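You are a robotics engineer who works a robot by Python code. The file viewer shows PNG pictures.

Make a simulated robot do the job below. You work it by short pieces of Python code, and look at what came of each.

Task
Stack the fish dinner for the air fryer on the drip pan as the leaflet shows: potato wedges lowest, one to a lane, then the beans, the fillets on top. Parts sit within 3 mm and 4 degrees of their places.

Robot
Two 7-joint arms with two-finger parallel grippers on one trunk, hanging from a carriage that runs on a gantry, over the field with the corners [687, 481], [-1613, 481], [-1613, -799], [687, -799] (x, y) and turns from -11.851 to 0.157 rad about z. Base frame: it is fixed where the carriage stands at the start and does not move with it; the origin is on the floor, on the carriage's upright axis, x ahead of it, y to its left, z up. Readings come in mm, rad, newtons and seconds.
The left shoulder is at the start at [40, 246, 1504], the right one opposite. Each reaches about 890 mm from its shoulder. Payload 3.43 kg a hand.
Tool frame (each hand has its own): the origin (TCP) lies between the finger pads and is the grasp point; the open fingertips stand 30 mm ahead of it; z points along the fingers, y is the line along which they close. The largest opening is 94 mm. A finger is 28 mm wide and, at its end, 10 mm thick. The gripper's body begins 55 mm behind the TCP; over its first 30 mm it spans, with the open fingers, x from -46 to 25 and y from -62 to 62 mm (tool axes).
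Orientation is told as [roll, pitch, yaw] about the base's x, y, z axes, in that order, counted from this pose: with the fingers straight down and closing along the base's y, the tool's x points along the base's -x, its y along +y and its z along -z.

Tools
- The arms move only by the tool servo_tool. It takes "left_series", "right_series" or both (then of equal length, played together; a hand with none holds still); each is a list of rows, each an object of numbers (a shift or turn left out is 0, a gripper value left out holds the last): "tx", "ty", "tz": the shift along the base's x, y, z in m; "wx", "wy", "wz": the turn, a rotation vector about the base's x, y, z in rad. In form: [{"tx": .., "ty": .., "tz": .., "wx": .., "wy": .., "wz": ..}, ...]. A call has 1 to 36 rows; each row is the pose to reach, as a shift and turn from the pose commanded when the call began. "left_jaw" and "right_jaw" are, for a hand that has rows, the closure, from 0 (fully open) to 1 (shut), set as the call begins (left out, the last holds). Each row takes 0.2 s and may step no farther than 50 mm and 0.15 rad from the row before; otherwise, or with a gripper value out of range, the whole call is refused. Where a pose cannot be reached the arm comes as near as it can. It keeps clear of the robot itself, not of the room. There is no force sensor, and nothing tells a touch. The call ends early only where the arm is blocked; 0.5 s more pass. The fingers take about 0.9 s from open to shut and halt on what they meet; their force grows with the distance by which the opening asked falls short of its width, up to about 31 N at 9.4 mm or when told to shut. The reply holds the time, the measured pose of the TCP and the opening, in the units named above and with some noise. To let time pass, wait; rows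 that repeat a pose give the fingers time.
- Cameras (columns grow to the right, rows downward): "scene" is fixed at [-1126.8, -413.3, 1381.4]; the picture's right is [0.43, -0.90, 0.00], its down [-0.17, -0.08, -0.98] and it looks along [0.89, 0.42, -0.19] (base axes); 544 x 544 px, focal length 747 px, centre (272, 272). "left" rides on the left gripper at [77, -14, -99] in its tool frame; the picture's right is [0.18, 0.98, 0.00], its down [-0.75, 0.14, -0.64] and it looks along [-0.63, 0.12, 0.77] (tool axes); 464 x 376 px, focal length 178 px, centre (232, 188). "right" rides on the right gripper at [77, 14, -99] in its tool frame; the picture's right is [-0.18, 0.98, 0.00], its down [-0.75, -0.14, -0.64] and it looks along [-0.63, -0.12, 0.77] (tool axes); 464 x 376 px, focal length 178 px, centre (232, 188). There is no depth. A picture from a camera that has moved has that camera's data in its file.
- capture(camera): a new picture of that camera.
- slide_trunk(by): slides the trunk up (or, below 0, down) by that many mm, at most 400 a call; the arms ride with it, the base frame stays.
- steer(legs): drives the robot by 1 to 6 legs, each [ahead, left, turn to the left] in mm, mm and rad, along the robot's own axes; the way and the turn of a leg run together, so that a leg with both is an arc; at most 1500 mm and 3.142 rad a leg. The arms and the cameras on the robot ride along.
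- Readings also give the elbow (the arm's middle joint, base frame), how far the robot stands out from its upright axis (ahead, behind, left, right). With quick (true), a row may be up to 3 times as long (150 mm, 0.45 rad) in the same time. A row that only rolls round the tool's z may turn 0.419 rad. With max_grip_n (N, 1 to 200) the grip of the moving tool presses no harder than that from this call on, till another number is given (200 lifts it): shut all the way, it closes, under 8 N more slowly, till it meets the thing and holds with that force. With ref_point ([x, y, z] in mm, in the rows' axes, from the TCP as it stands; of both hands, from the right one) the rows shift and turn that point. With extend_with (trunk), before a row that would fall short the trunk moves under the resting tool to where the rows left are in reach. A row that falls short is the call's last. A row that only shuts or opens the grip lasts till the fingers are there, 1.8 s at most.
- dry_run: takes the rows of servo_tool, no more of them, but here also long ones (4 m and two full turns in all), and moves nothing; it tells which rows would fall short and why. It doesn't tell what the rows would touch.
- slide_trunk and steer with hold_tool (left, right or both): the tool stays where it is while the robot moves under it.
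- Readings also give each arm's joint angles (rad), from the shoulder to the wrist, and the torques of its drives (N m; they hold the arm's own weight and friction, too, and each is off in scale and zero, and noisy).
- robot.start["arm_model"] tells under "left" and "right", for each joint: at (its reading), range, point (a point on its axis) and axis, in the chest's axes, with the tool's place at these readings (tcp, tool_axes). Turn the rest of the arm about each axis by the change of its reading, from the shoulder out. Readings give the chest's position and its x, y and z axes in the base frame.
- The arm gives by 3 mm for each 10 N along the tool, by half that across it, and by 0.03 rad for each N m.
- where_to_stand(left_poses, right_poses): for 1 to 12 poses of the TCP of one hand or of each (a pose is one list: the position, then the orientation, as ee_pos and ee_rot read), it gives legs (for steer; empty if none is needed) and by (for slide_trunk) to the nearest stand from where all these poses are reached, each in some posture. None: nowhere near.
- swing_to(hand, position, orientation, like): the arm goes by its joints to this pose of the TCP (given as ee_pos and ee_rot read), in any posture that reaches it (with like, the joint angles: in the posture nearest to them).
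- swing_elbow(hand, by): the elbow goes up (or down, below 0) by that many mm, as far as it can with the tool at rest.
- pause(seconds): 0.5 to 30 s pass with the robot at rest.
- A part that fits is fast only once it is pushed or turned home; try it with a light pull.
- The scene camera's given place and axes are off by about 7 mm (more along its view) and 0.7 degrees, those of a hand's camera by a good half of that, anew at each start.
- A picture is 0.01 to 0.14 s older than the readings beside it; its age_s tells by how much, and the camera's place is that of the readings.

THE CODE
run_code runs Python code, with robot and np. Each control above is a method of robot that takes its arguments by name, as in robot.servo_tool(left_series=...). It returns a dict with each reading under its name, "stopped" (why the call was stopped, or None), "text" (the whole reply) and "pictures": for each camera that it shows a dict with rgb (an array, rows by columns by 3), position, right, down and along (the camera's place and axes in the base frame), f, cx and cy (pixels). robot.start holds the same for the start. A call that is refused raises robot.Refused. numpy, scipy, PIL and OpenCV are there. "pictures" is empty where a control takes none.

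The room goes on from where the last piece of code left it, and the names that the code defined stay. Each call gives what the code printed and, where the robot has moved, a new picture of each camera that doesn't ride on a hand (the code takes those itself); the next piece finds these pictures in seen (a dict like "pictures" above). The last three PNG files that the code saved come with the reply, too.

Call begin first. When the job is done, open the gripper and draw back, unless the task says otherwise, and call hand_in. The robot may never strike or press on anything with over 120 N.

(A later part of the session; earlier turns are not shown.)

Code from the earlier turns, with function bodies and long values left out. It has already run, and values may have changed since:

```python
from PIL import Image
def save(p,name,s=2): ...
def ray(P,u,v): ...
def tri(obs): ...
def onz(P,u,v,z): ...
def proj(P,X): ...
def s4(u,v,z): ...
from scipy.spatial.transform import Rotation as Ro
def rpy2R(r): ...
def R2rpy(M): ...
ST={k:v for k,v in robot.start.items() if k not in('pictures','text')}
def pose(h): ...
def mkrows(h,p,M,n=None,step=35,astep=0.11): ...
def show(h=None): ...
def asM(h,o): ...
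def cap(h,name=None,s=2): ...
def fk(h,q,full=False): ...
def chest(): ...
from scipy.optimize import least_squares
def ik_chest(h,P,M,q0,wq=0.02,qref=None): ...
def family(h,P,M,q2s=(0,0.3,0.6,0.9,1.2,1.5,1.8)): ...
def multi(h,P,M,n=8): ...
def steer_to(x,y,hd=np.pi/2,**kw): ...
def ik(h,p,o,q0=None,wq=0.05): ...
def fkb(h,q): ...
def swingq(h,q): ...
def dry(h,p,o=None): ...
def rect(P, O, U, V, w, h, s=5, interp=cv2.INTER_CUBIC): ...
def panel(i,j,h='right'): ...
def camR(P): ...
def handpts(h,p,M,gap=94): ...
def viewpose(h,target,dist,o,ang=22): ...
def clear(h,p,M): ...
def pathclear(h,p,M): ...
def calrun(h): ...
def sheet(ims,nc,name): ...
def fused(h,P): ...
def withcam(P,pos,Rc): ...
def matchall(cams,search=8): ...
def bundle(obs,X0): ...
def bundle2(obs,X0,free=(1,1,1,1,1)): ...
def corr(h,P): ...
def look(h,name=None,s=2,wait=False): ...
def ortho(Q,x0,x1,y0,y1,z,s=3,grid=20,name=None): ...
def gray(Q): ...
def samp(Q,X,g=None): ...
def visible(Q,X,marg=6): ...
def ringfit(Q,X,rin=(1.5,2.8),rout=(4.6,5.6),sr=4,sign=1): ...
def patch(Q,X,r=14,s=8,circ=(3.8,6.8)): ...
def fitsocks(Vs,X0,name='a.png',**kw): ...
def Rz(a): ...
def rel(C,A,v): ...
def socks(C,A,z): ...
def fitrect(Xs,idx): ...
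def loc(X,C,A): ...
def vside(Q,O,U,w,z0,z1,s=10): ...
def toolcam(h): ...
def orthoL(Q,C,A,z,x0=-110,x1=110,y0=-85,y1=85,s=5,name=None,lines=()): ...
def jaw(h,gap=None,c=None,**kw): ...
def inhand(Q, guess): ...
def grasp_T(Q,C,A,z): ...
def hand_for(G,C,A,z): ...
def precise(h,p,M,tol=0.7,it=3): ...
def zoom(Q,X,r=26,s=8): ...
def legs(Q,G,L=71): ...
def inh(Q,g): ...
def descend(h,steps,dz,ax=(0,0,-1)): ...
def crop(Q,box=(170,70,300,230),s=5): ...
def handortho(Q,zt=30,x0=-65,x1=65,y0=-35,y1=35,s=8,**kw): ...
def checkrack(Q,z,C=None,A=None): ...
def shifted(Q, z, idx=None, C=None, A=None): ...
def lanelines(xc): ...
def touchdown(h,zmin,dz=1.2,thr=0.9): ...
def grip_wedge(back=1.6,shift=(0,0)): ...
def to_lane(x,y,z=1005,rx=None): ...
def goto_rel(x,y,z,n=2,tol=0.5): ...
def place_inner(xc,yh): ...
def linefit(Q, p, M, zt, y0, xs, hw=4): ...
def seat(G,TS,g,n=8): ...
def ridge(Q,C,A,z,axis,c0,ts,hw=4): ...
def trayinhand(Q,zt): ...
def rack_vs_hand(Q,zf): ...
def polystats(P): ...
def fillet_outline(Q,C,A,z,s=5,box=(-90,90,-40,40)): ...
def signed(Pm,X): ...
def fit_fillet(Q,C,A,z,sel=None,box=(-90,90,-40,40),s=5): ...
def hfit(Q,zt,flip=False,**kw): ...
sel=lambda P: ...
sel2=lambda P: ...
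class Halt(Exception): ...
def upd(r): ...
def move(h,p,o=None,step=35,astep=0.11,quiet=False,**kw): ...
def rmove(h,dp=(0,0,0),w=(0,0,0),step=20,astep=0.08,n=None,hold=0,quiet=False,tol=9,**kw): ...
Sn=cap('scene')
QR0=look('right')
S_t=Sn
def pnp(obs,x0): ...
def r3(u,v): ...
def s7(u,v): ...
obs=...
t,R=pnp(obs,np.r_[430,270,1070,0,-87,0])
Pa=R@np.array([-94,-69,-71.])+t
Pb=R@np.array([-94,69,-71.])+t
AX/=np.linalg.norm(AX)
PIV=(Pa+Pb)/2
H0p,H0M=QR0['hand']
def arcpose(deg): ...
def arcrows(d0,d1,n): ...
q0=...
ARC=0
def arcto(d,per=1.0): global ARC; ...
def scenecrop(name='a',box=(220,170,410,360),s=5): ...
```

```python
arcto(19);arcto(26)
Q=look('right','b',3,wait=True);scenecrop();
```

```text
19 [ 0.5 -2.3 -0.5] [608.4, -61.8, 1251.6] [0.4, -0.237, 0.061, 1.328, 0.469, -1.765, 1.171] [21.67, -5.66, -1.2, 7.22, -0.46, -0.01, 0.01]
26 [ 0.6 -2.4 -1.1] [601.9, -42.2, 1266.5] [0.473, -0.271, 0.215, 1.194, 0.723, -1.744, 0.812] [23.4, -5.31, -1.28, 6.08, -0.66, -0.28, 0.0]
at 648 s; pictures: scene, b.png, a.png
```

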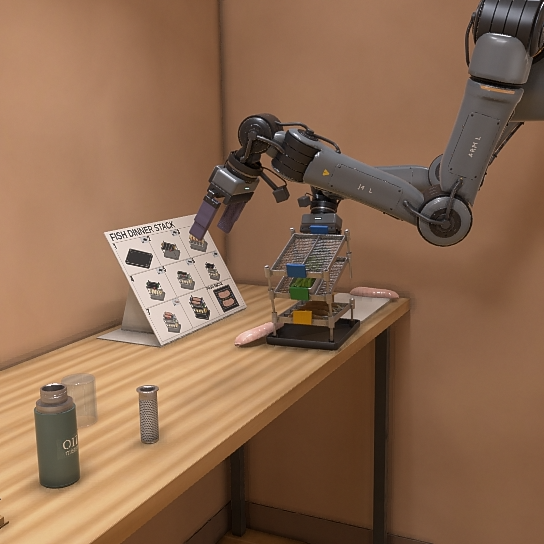

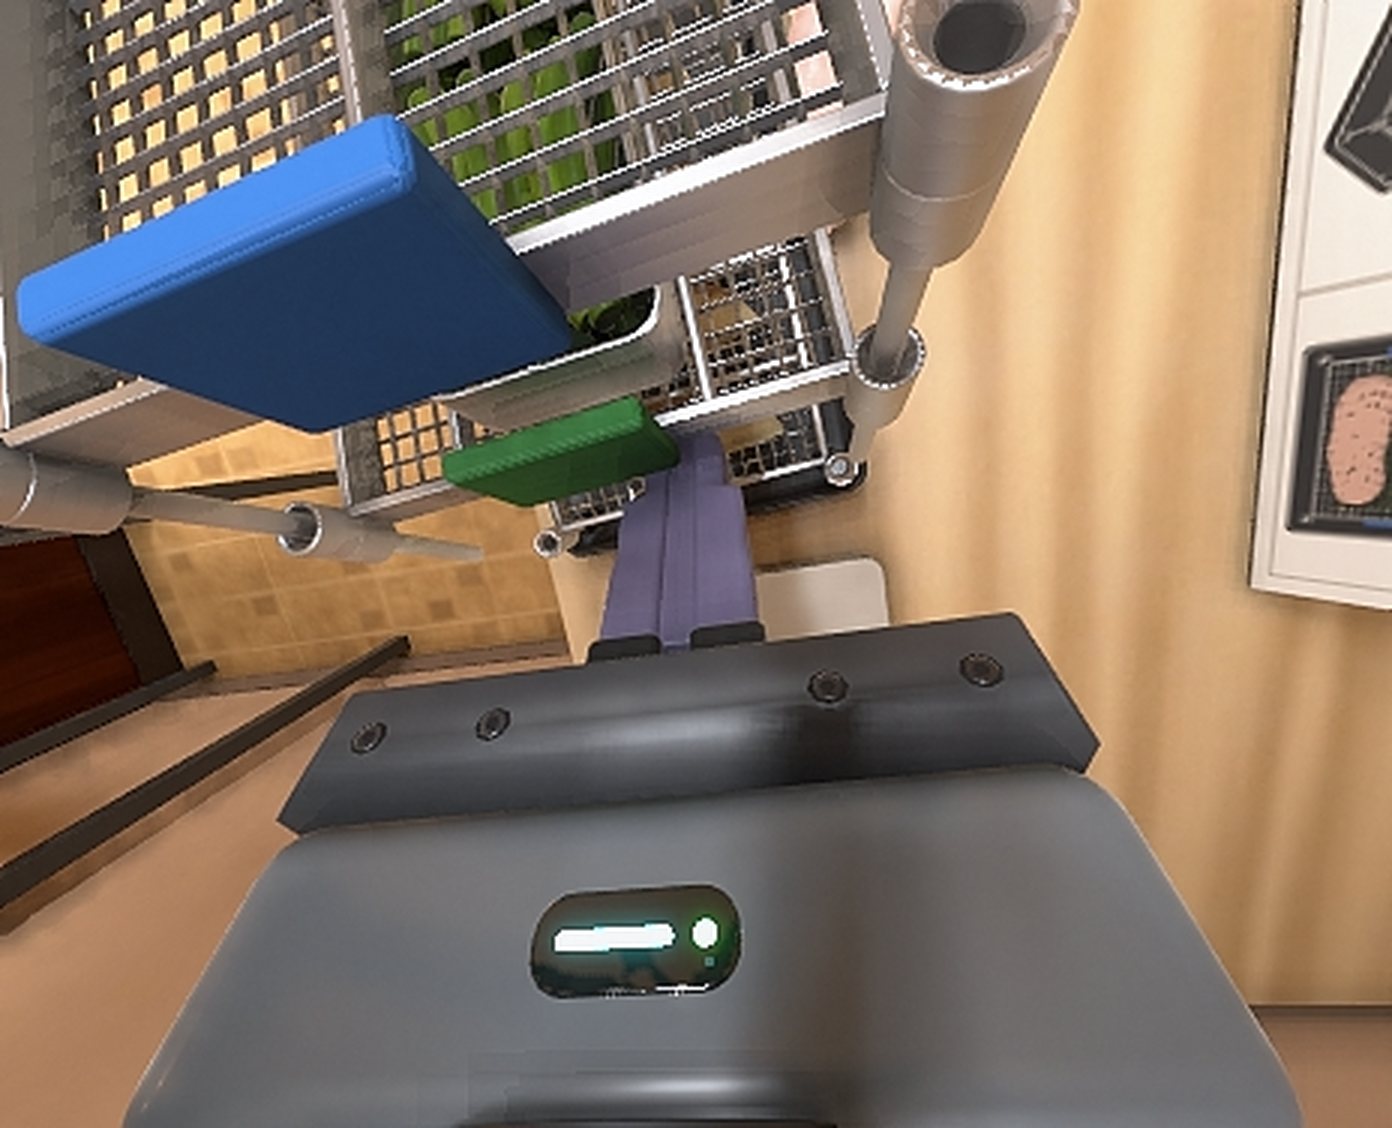

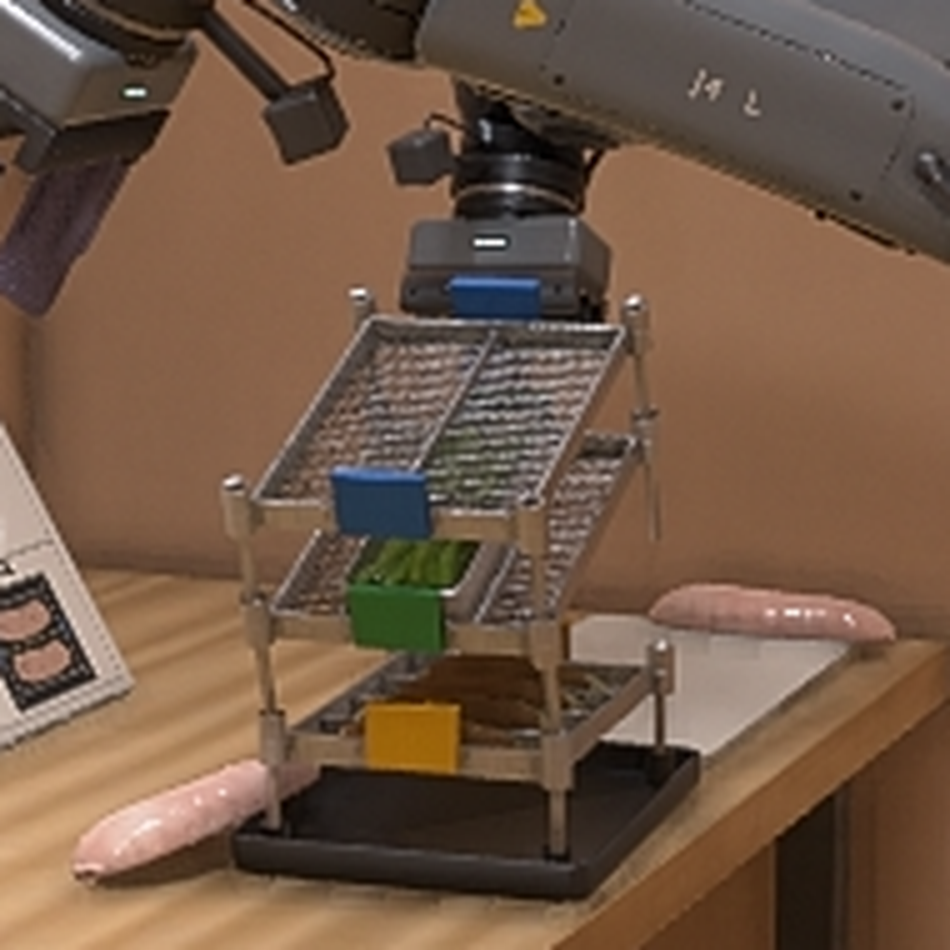

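```python
def gfit(Q,a,b,c,d,x0):
    obs=[(Q,[94,69,0],r3(*a),1),(Q,[94,69,-71],r3(*b),1),(Q,[94,-69,0],r3(*c),1),(Q,[94,-69,-71],r3(*d),1)]
    t,R=pnp(obs,x0);print(t.round(1),np.degrees(Ro.from_matrix(R).as_euler('xyz')).round(1))
    for m in ([-94,-69,-71],[-94,69,-71],[94,-69,-71],[94,69,-71]): print(m,(R@np.array(m)+t).round(1))
    p,M=Q['hand'];print('tab edge in tool',(M.T@(R@np.array([97,15,-22])+t-p)).round(1));return t,R
gfit(Q,(890,358),(855,462),(300,527),(483,555),np.r_[480,265,1050,0,-35,9])
print('yellow',onz(Q,*r3(838,466),957.8),onz(Q,*r3(546,543),957.8))
arcto(31);arcto(36)
Q=look('right','b',3,wait=True);scenecrop();
```

```text
res [-0.3  0.2  0.9 -0.5  0.5 -0.2 -1.1  0.4]
[ 475.7  262.3 1047.2] [ -0.3 -20.5   5. ]
[-94, -69, -71] [418.7 187.6 948.2]
[-94, 69, -71] [406.9 325.1 947.4]
[94, -69, -71] [ 594.1  203.  1014. ]
[94, 69, -71] [ 582.3  340.5 1013.3]
tab edge in tool [12.8 -5.9 13. ]
yellow [588.6 340.2 957.8] [601.9 203.2 957.8]
31 [ 1.9 -1.7 -1.3] [603.2, -21.3, 1274.7] [0.538, -0.284, 0.372, 1.082, 0.757, -1.714, 0.67] [24.9, -5.01, -1.66, 6.11, -0.71, -0.45, -0.04]
36 [ 1.  -2.2 -1.6] [607.0, -11.3, 1285.3] [0.59, -0.288, 0.536, 0.99, 0.695, -1.686, 0.62] [25.58, -5.97, -2.17, 5.44, -0.72, -0.69, -0.03]
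at 651 s; pictures: scene, b.png, a.png
```

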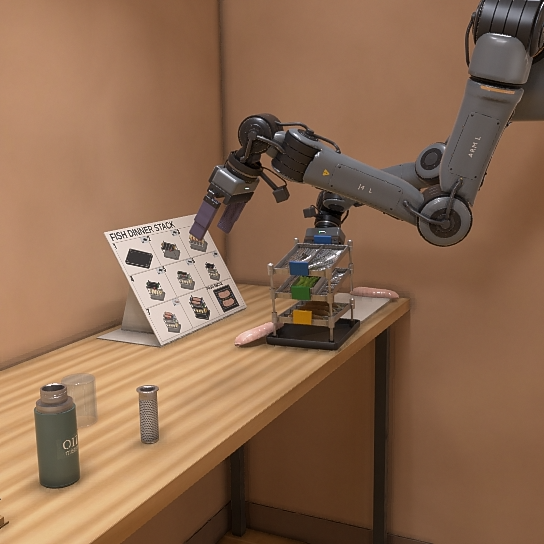

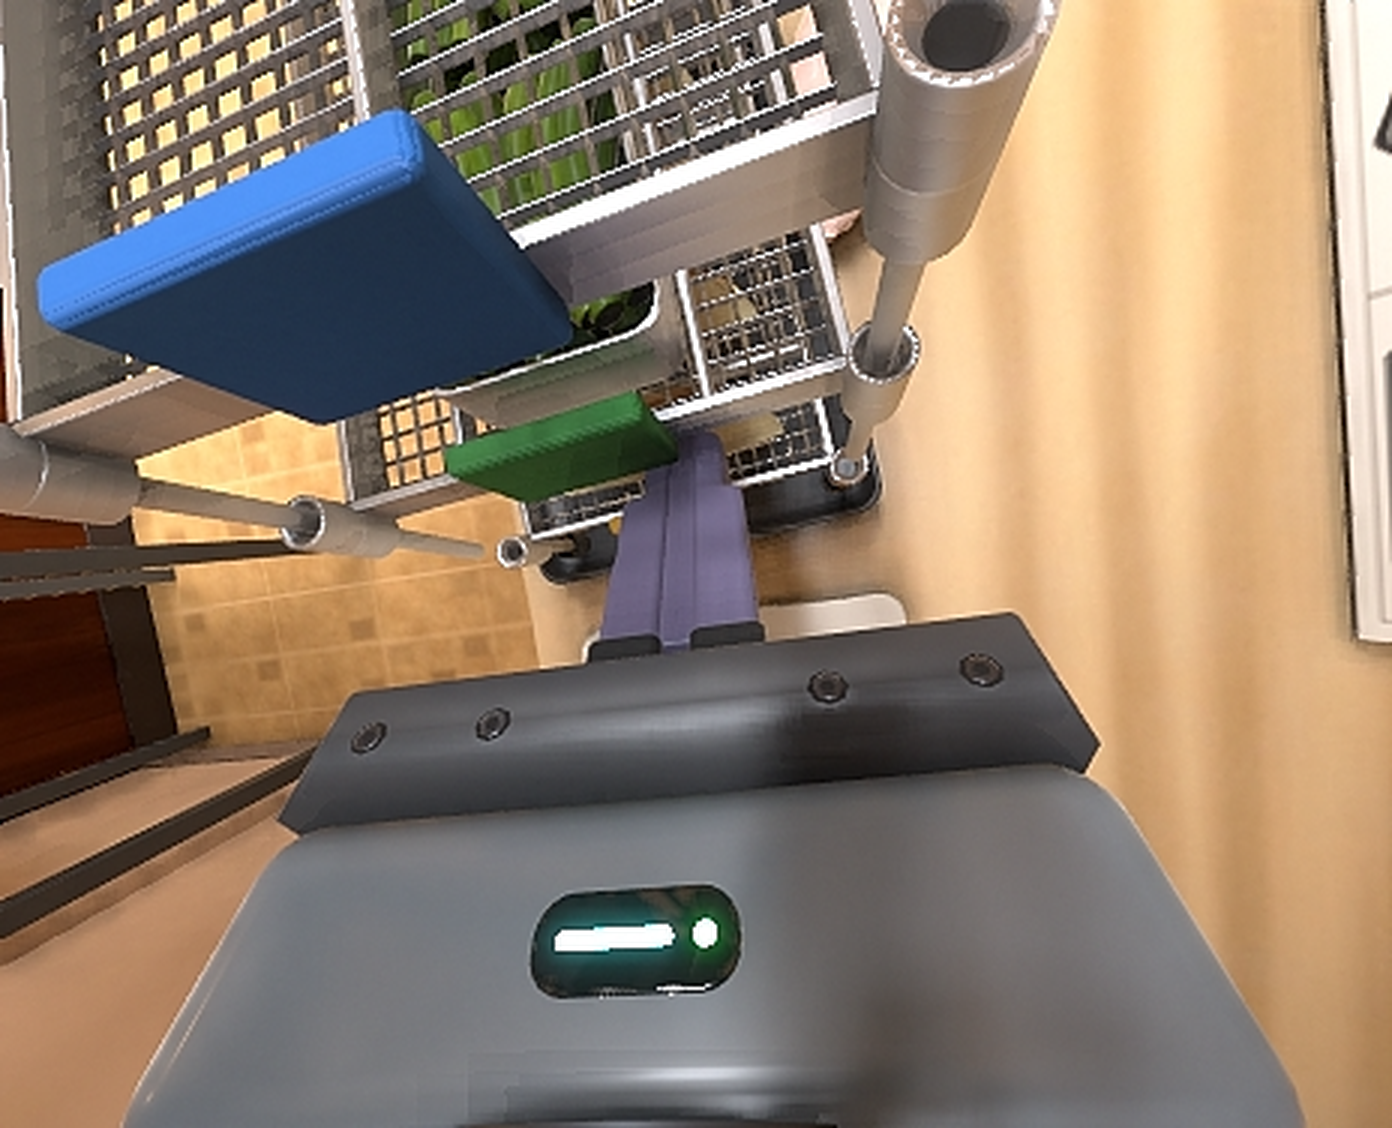

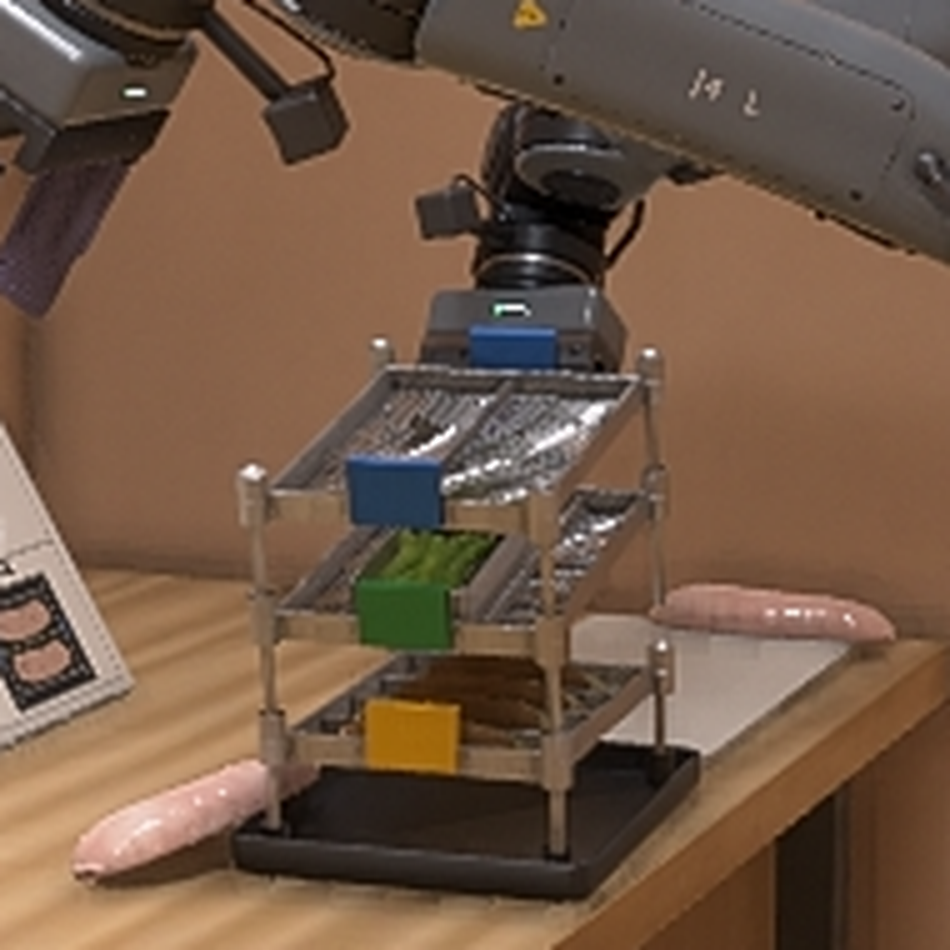

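```python
import inspect
print(ARC); show()
```

```text
36
left [109.0, 303.4, 1209.4] [0.002, -0.549, 1.569] gap 94.2 elb [219.9, -105.3, 1220.9] q [0.241, -0.11, 0.347, 1.89, -0.218, -1.564, -0.143]
right [608.2, 293.8, 1031.2] [-0.085, 0.625, -0.05] gap 0.0 elb [606.2, -10.7, 1282.7] q [0.59, -0.286, 0.538, 0.988, 0.695, -1.686, 0.62]
at 651 s; pictures: none, as the robot has not moved
```

```python
look('left','a',2);look('right','b',2);scenecrop('c')
```

```text
at 651 s; pictures: a.png, b.png, c.png
```

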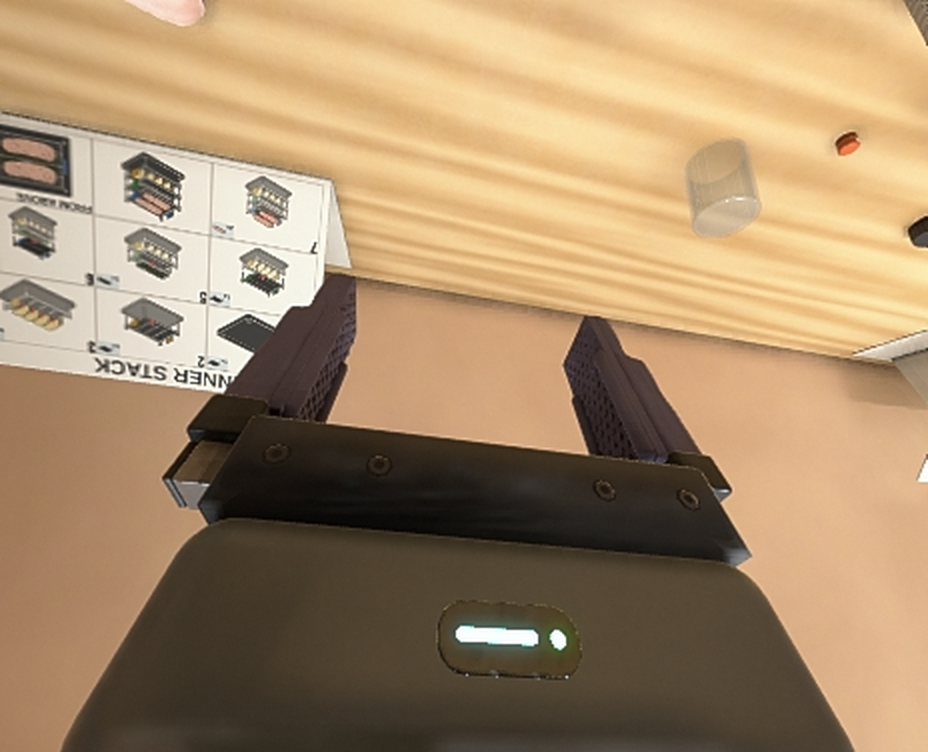

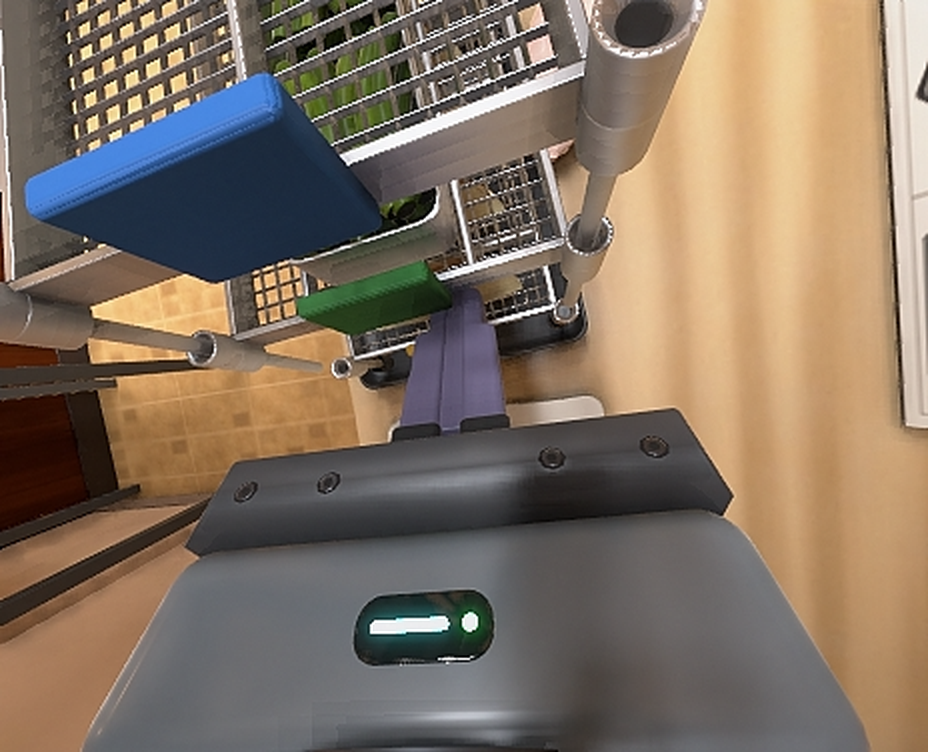

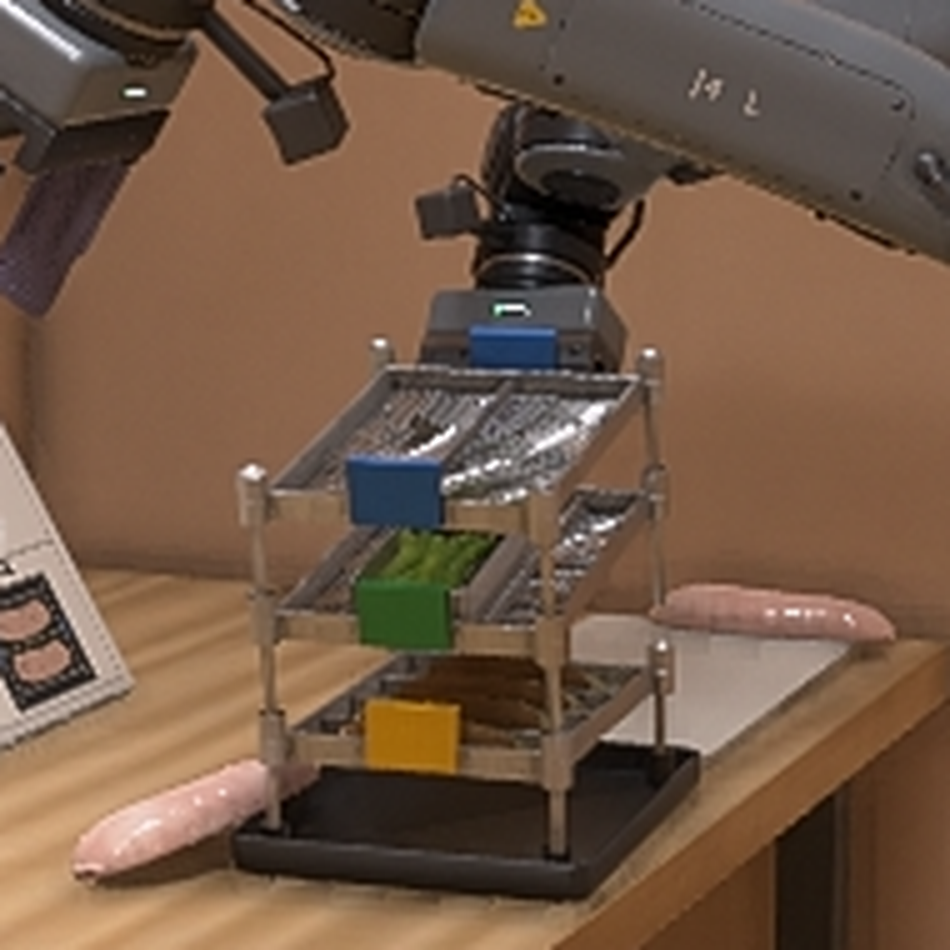

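```python
arcto(40,per=0.7);look('right','b',2,wait=True);scenecrop('c')
```

```text
40 [ 1.3 -1.8 -1.8] [616.8, 2.7, 1290.9] [0.639, -0.267, 0.667, 0.885, 0.637, -1.66, 0.595] [25.41, -3.36, -2.32, 6.06, -0.58, -0.7, 0.02]
at 653 s; pictures: scene, b.png, c.png
```

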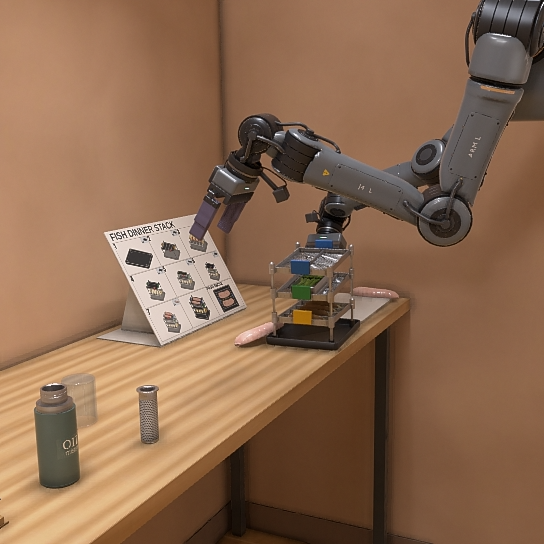

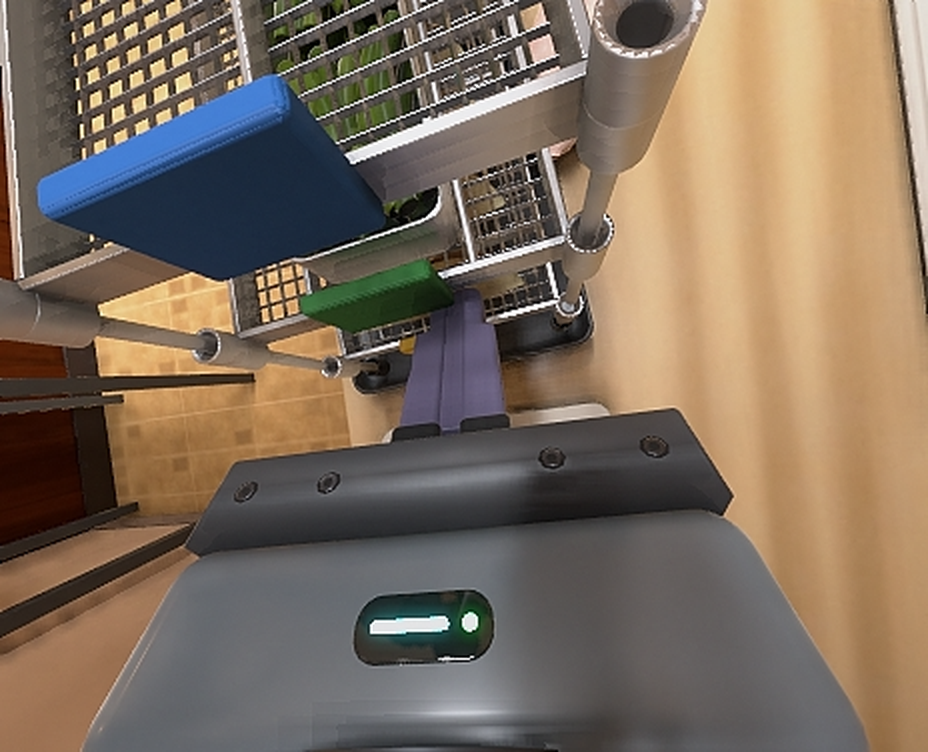

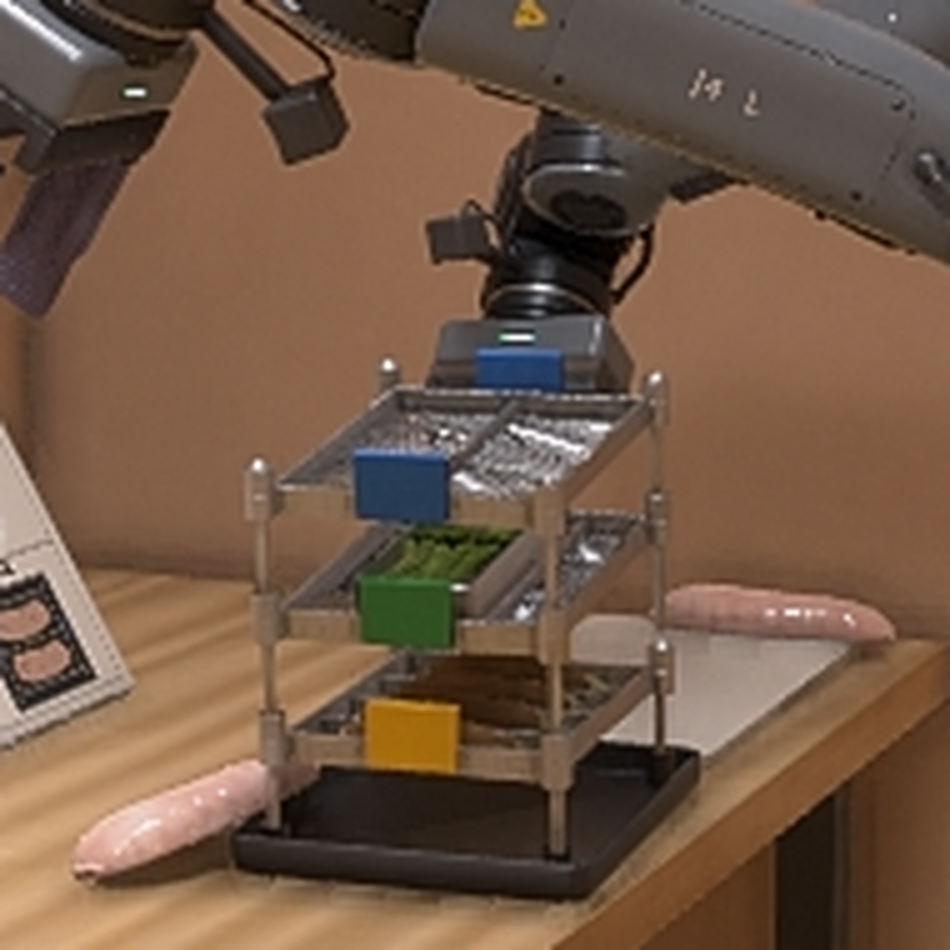

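```python
arcto(42.5,per=0.5);Q=look('right',None,wait=True)
def crop(Q,box,s=6): return np.array(Image.fromarray(Q['rgb']).crop(box).resize(((box[2]-box[0])*s,(box[3]-box[1])*s),Image.LANCZOS))
Image.fromarray(crop(Q,(120,100,320,210),5)).save('b.png');scenecrop('c')
```

```text
42.5 [ 1.1 -2.  -1.9] [625.2, 10.4, 1296.8] [0.672, -0.248, 0.747, 0.81, 0.595, -1.634, 0.588] [25.71, -4.34, -2.16, 5.05, -0.64, -0.8, -0.01]
at 655 s; pictures: scene, b.png, c.png
```

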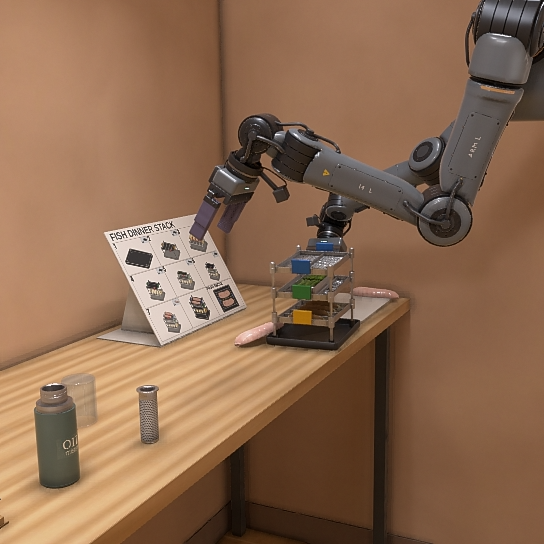

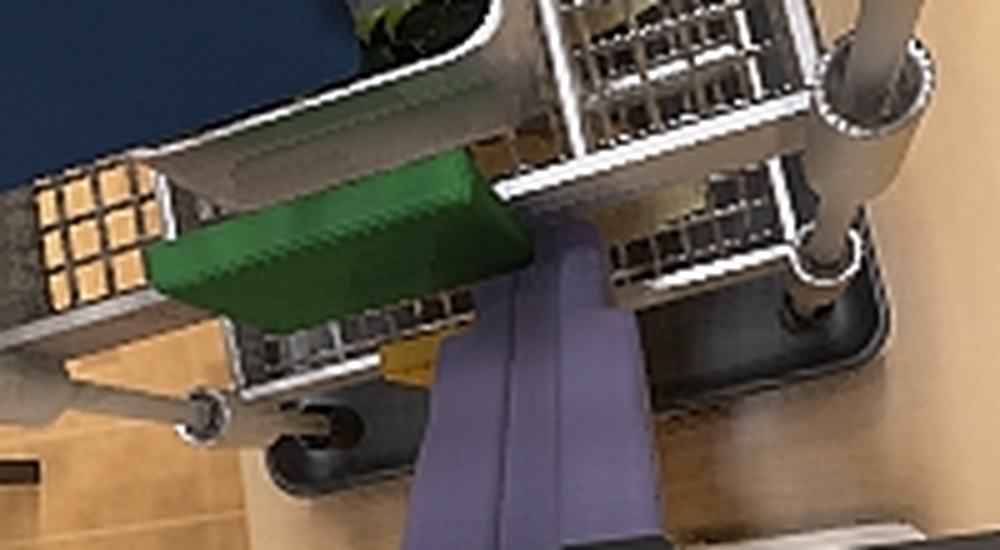

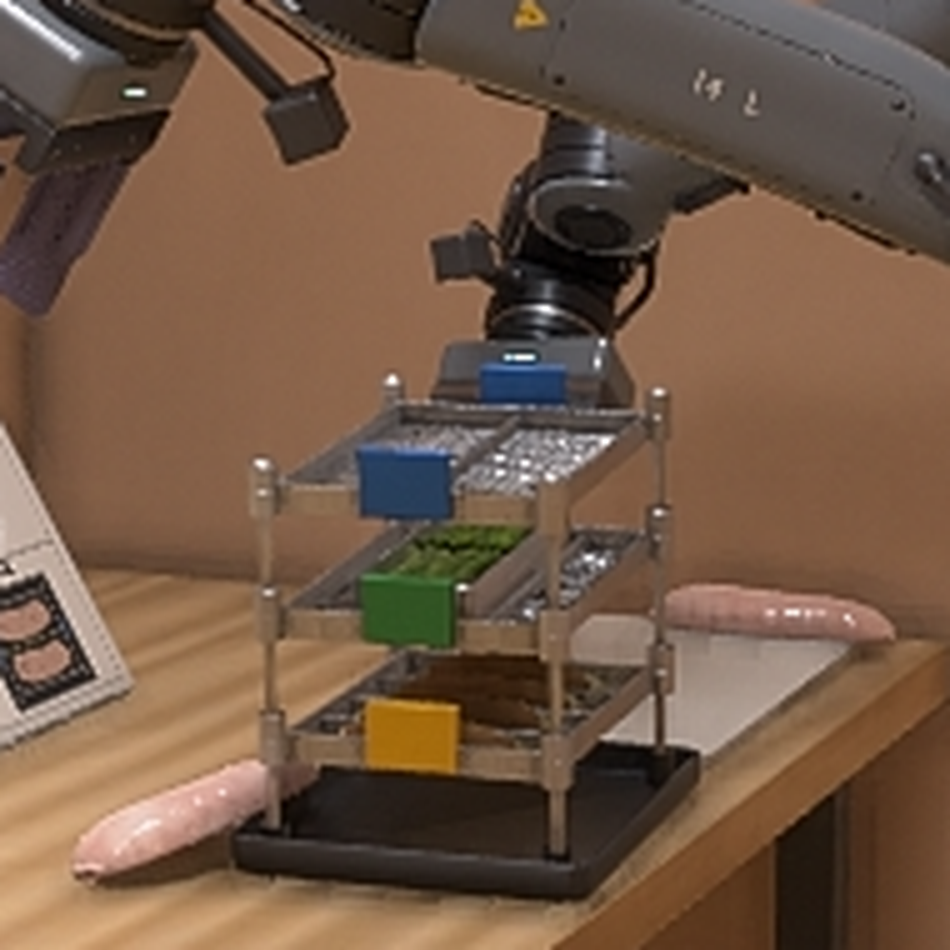

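```python
ims=[]
for d in (45,47):
    arcto(d,per=0.5);Q=look('right',None,wait=True);ims.append(crop(Q,(120,100,320,210),5))
sheet(ims,1,'b.png');scenecrop('c');print(Q['hand'][0]+Q['hand'][1]@[0,0,30])
```

```text
45 [ 0.9 -1.7 -1.9] [637.8, 21.1, 1302.4] [0.707, -0.215, 0.822, 0.716, 0.55, -1.607, 0.59] [26.21, -4.29, -1.55, 4.8, -0.83, -0.81, 0.03]
47 [ 0.3 -2.  -3.4] [652.0, 27.5, 1306.3] [0.737, -0.176, 0.892, 0.621, 0.499, -1.58, 0.595] [25.0, -0.87, -1.49, 4.68, -0.78, -0.38, -0.03]
[597.07025422 293.28312982 969.79080635]
at 659 s; pictures: scene, b.png, c.png
```

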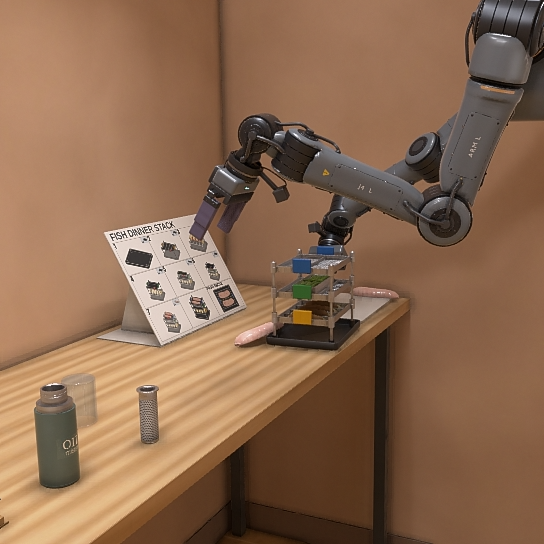

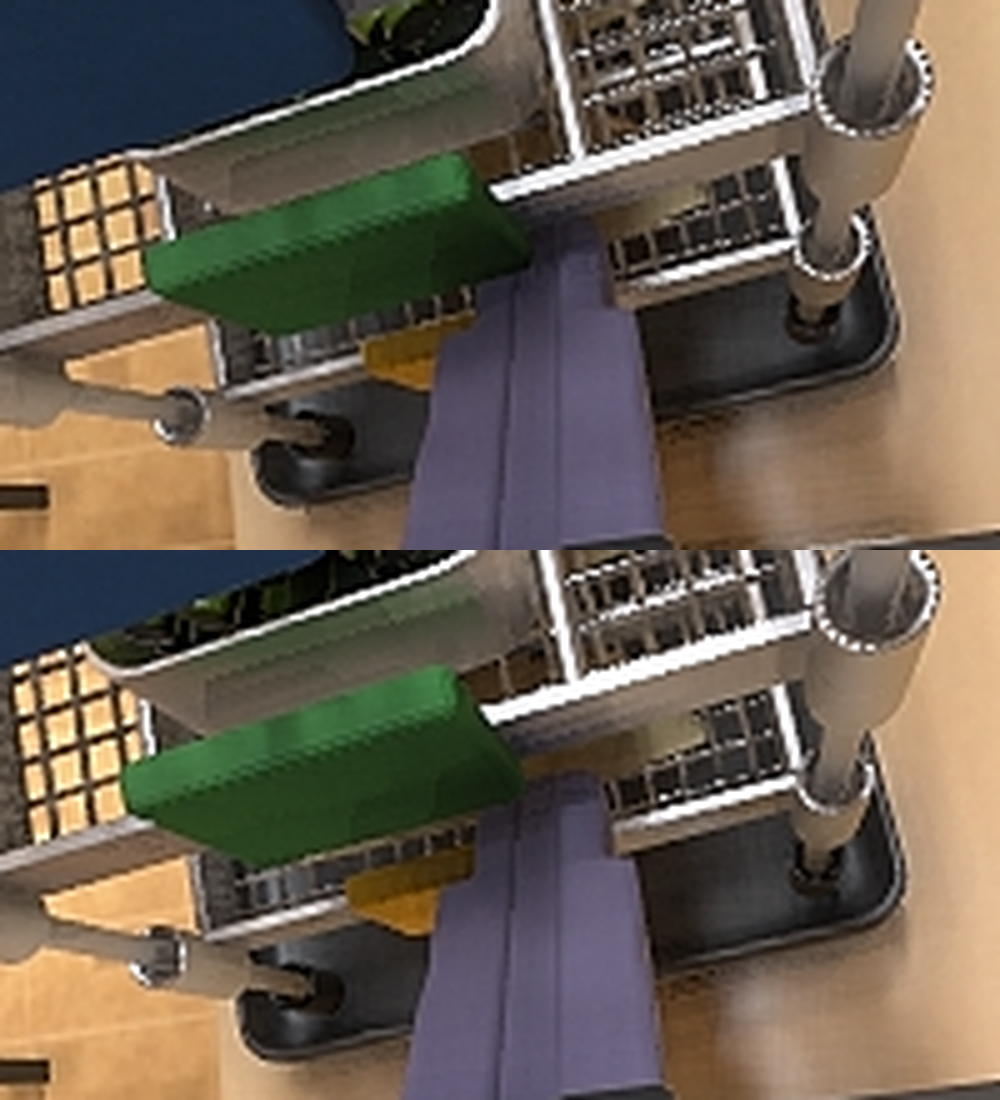

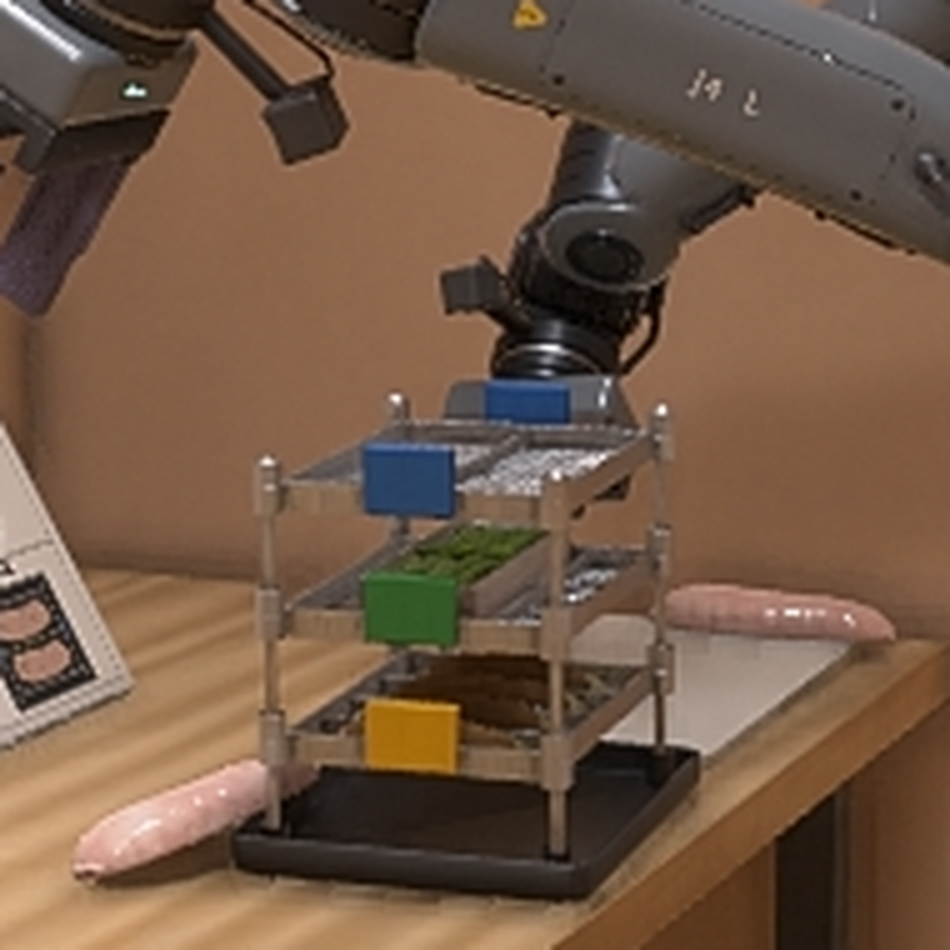

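```python
p,M=pose('right');print(M.round(2))
d=-M[:,2]*20+np.array([3,0,0]);rmove('right',d,step=4)
rmove('right',[35,3,20],step=8)
look('right','b',2,wait=True);scenecrop('c')
```

```text
[[-0.68 -0.01 -0.73]
 [ 0.05  1.   -0.07]
 [ 0.73 -0.09 -0.68]]
right [638.3, 296.3, 1004.7] [-0.126, 0.814, -0.079] gap 0.0 elb [656.4, 24.1, 1304.8] q [0.73, -0.166, 0.857, 0.675, 0.524, -1.646, 0.581]
right [672.4, 299.6, 1025.2] [-0.126, 0.814, -0.079] gap 0.0 elb [666.1, 26.8, 1303.9] q [0.728, -0.126, 0.819, 0.726, 0.539, -1.74, 0.569]
at 663 s; pictures: scene, b.png, c.png
```

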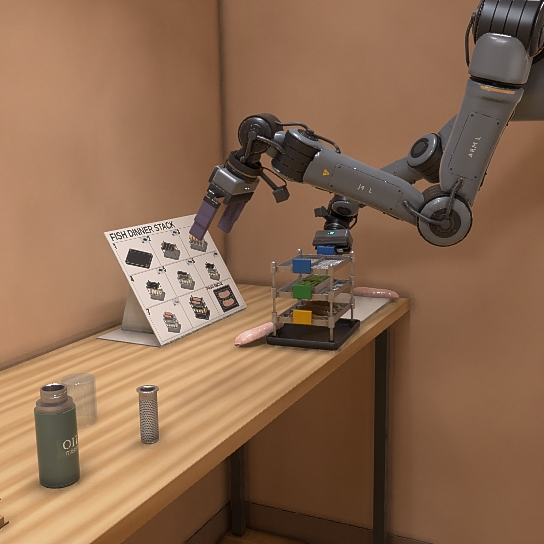

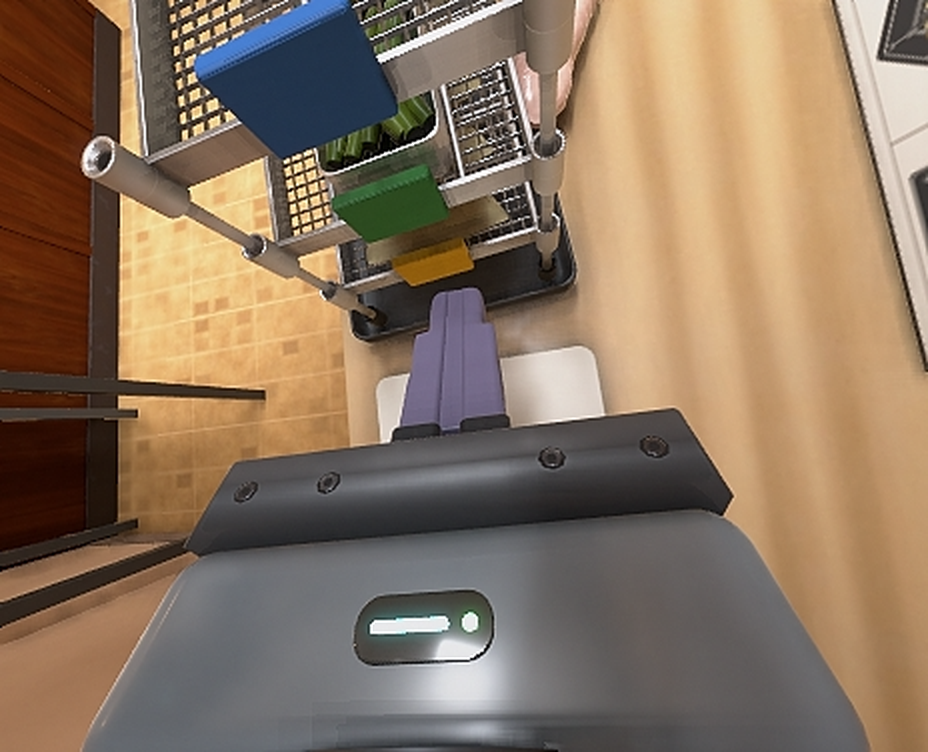

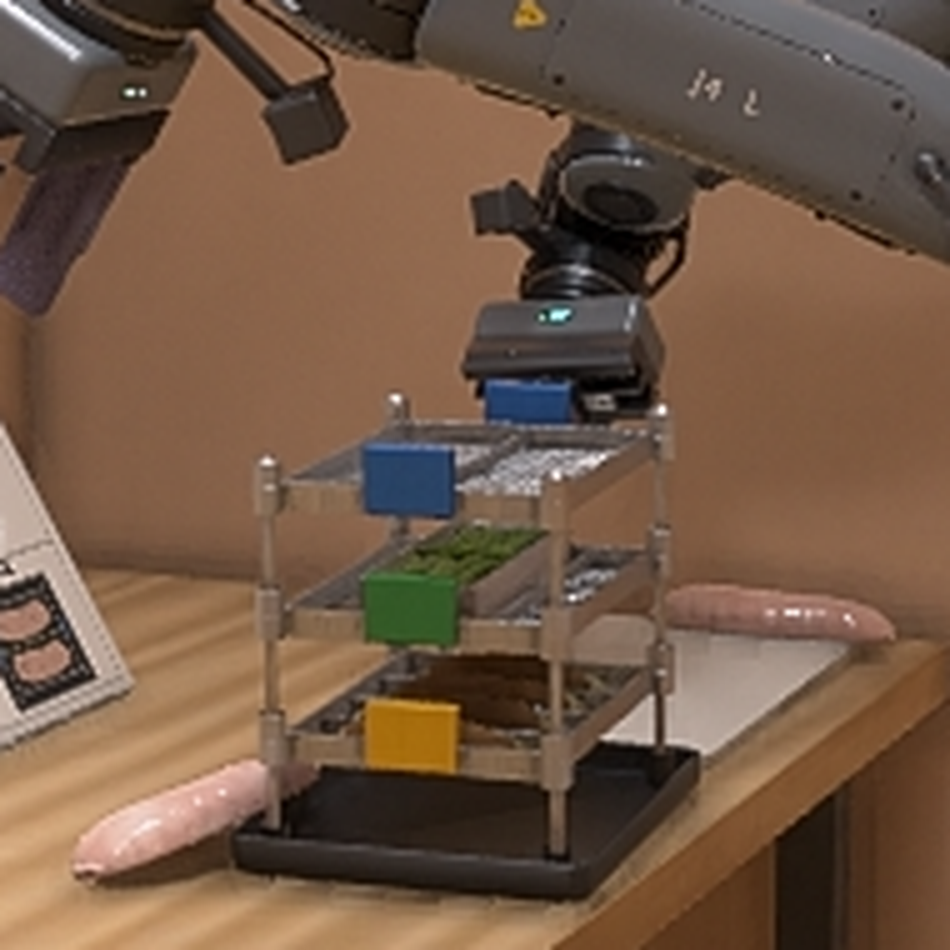

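```python
move('right',[700,290,1060],[0,0,0.0],step=15,astep=0.06)
move('right',[700,280,1130],[0,0,0.09],step=15)
Q1=look('right','a',2,wait=True)
```

```text
right [701.0, 289.5, 1060.3] [-0.005, -0.004, 0.0] gap 0.0 elb [693.0, -52.5, 1246.4] q [0.415, 0.035, -0.183, 1.251, 0.841, -1.705, 0.885]
right [701.0, 279.1, 1130.6] [0.007, 0.003, 0.088] gap 0.0 elb [740.8, -51.8, 1251.2] q [0.421, 0.183, -0.335, 1.473, 0.897, -1.957, 0.866]
at 668 s; pictures: scene, a.png
```

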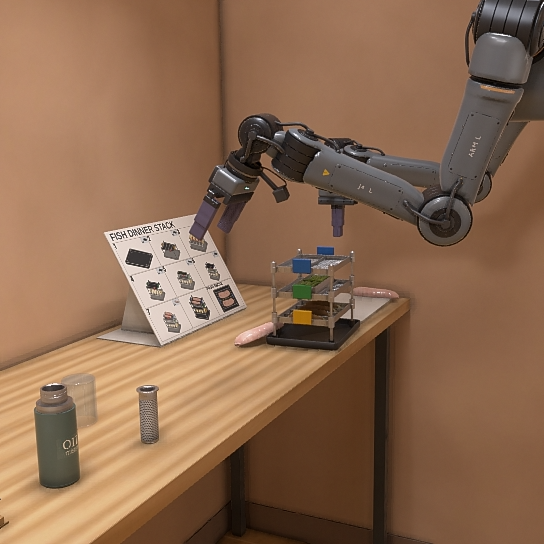

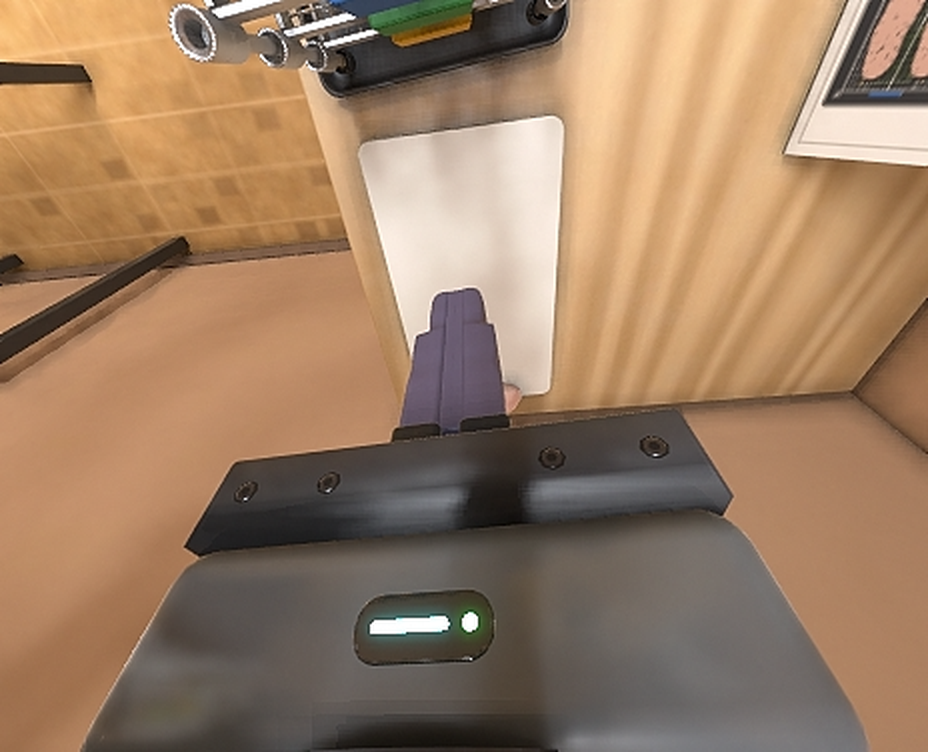

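```python
print(ST['robot x, y, heading'],ST['chest position'])
jaw('right',gap=94)
rmove('right',[0,0,4])
steer_to(300,-270);show()
Q1=look('right','a',2,wait=True)
```

```text
[437.8, -258.6, 1.57] [439.3, -254.3, 1544.3]
right gap 93.7
right [701.8, 279.1, 1134.0] [0.009, 0.005, 0.088] gap 93.7 elb [742.8, -49.9, 1248.5] q [0.426, 0.19, -0.339, 1.48, 0.894, -1.969, 0.873]
robot [298.1, -267.5, 1.57] [299.2, -269.4, 1544.2]
left [-33.3, 287.5, 1209.3] [0.002, -0.549, 1.571] gap 94.2 elb [78.0, -120.7, 1222.6] q [0.241, -0.11, 0.347, 1.89, -0.218, -1.562, -0.143]
right [558.8, 264.2, 1133.3] [0.007, 0.002, 0.089] gap 93.7 elb [598.6, -65.4, 1253.2] q [0.426, 0.19, -0.339, 1.48, 0.894, -1.969, 0.873]
at 673 s; pictures: scene, a.png
```

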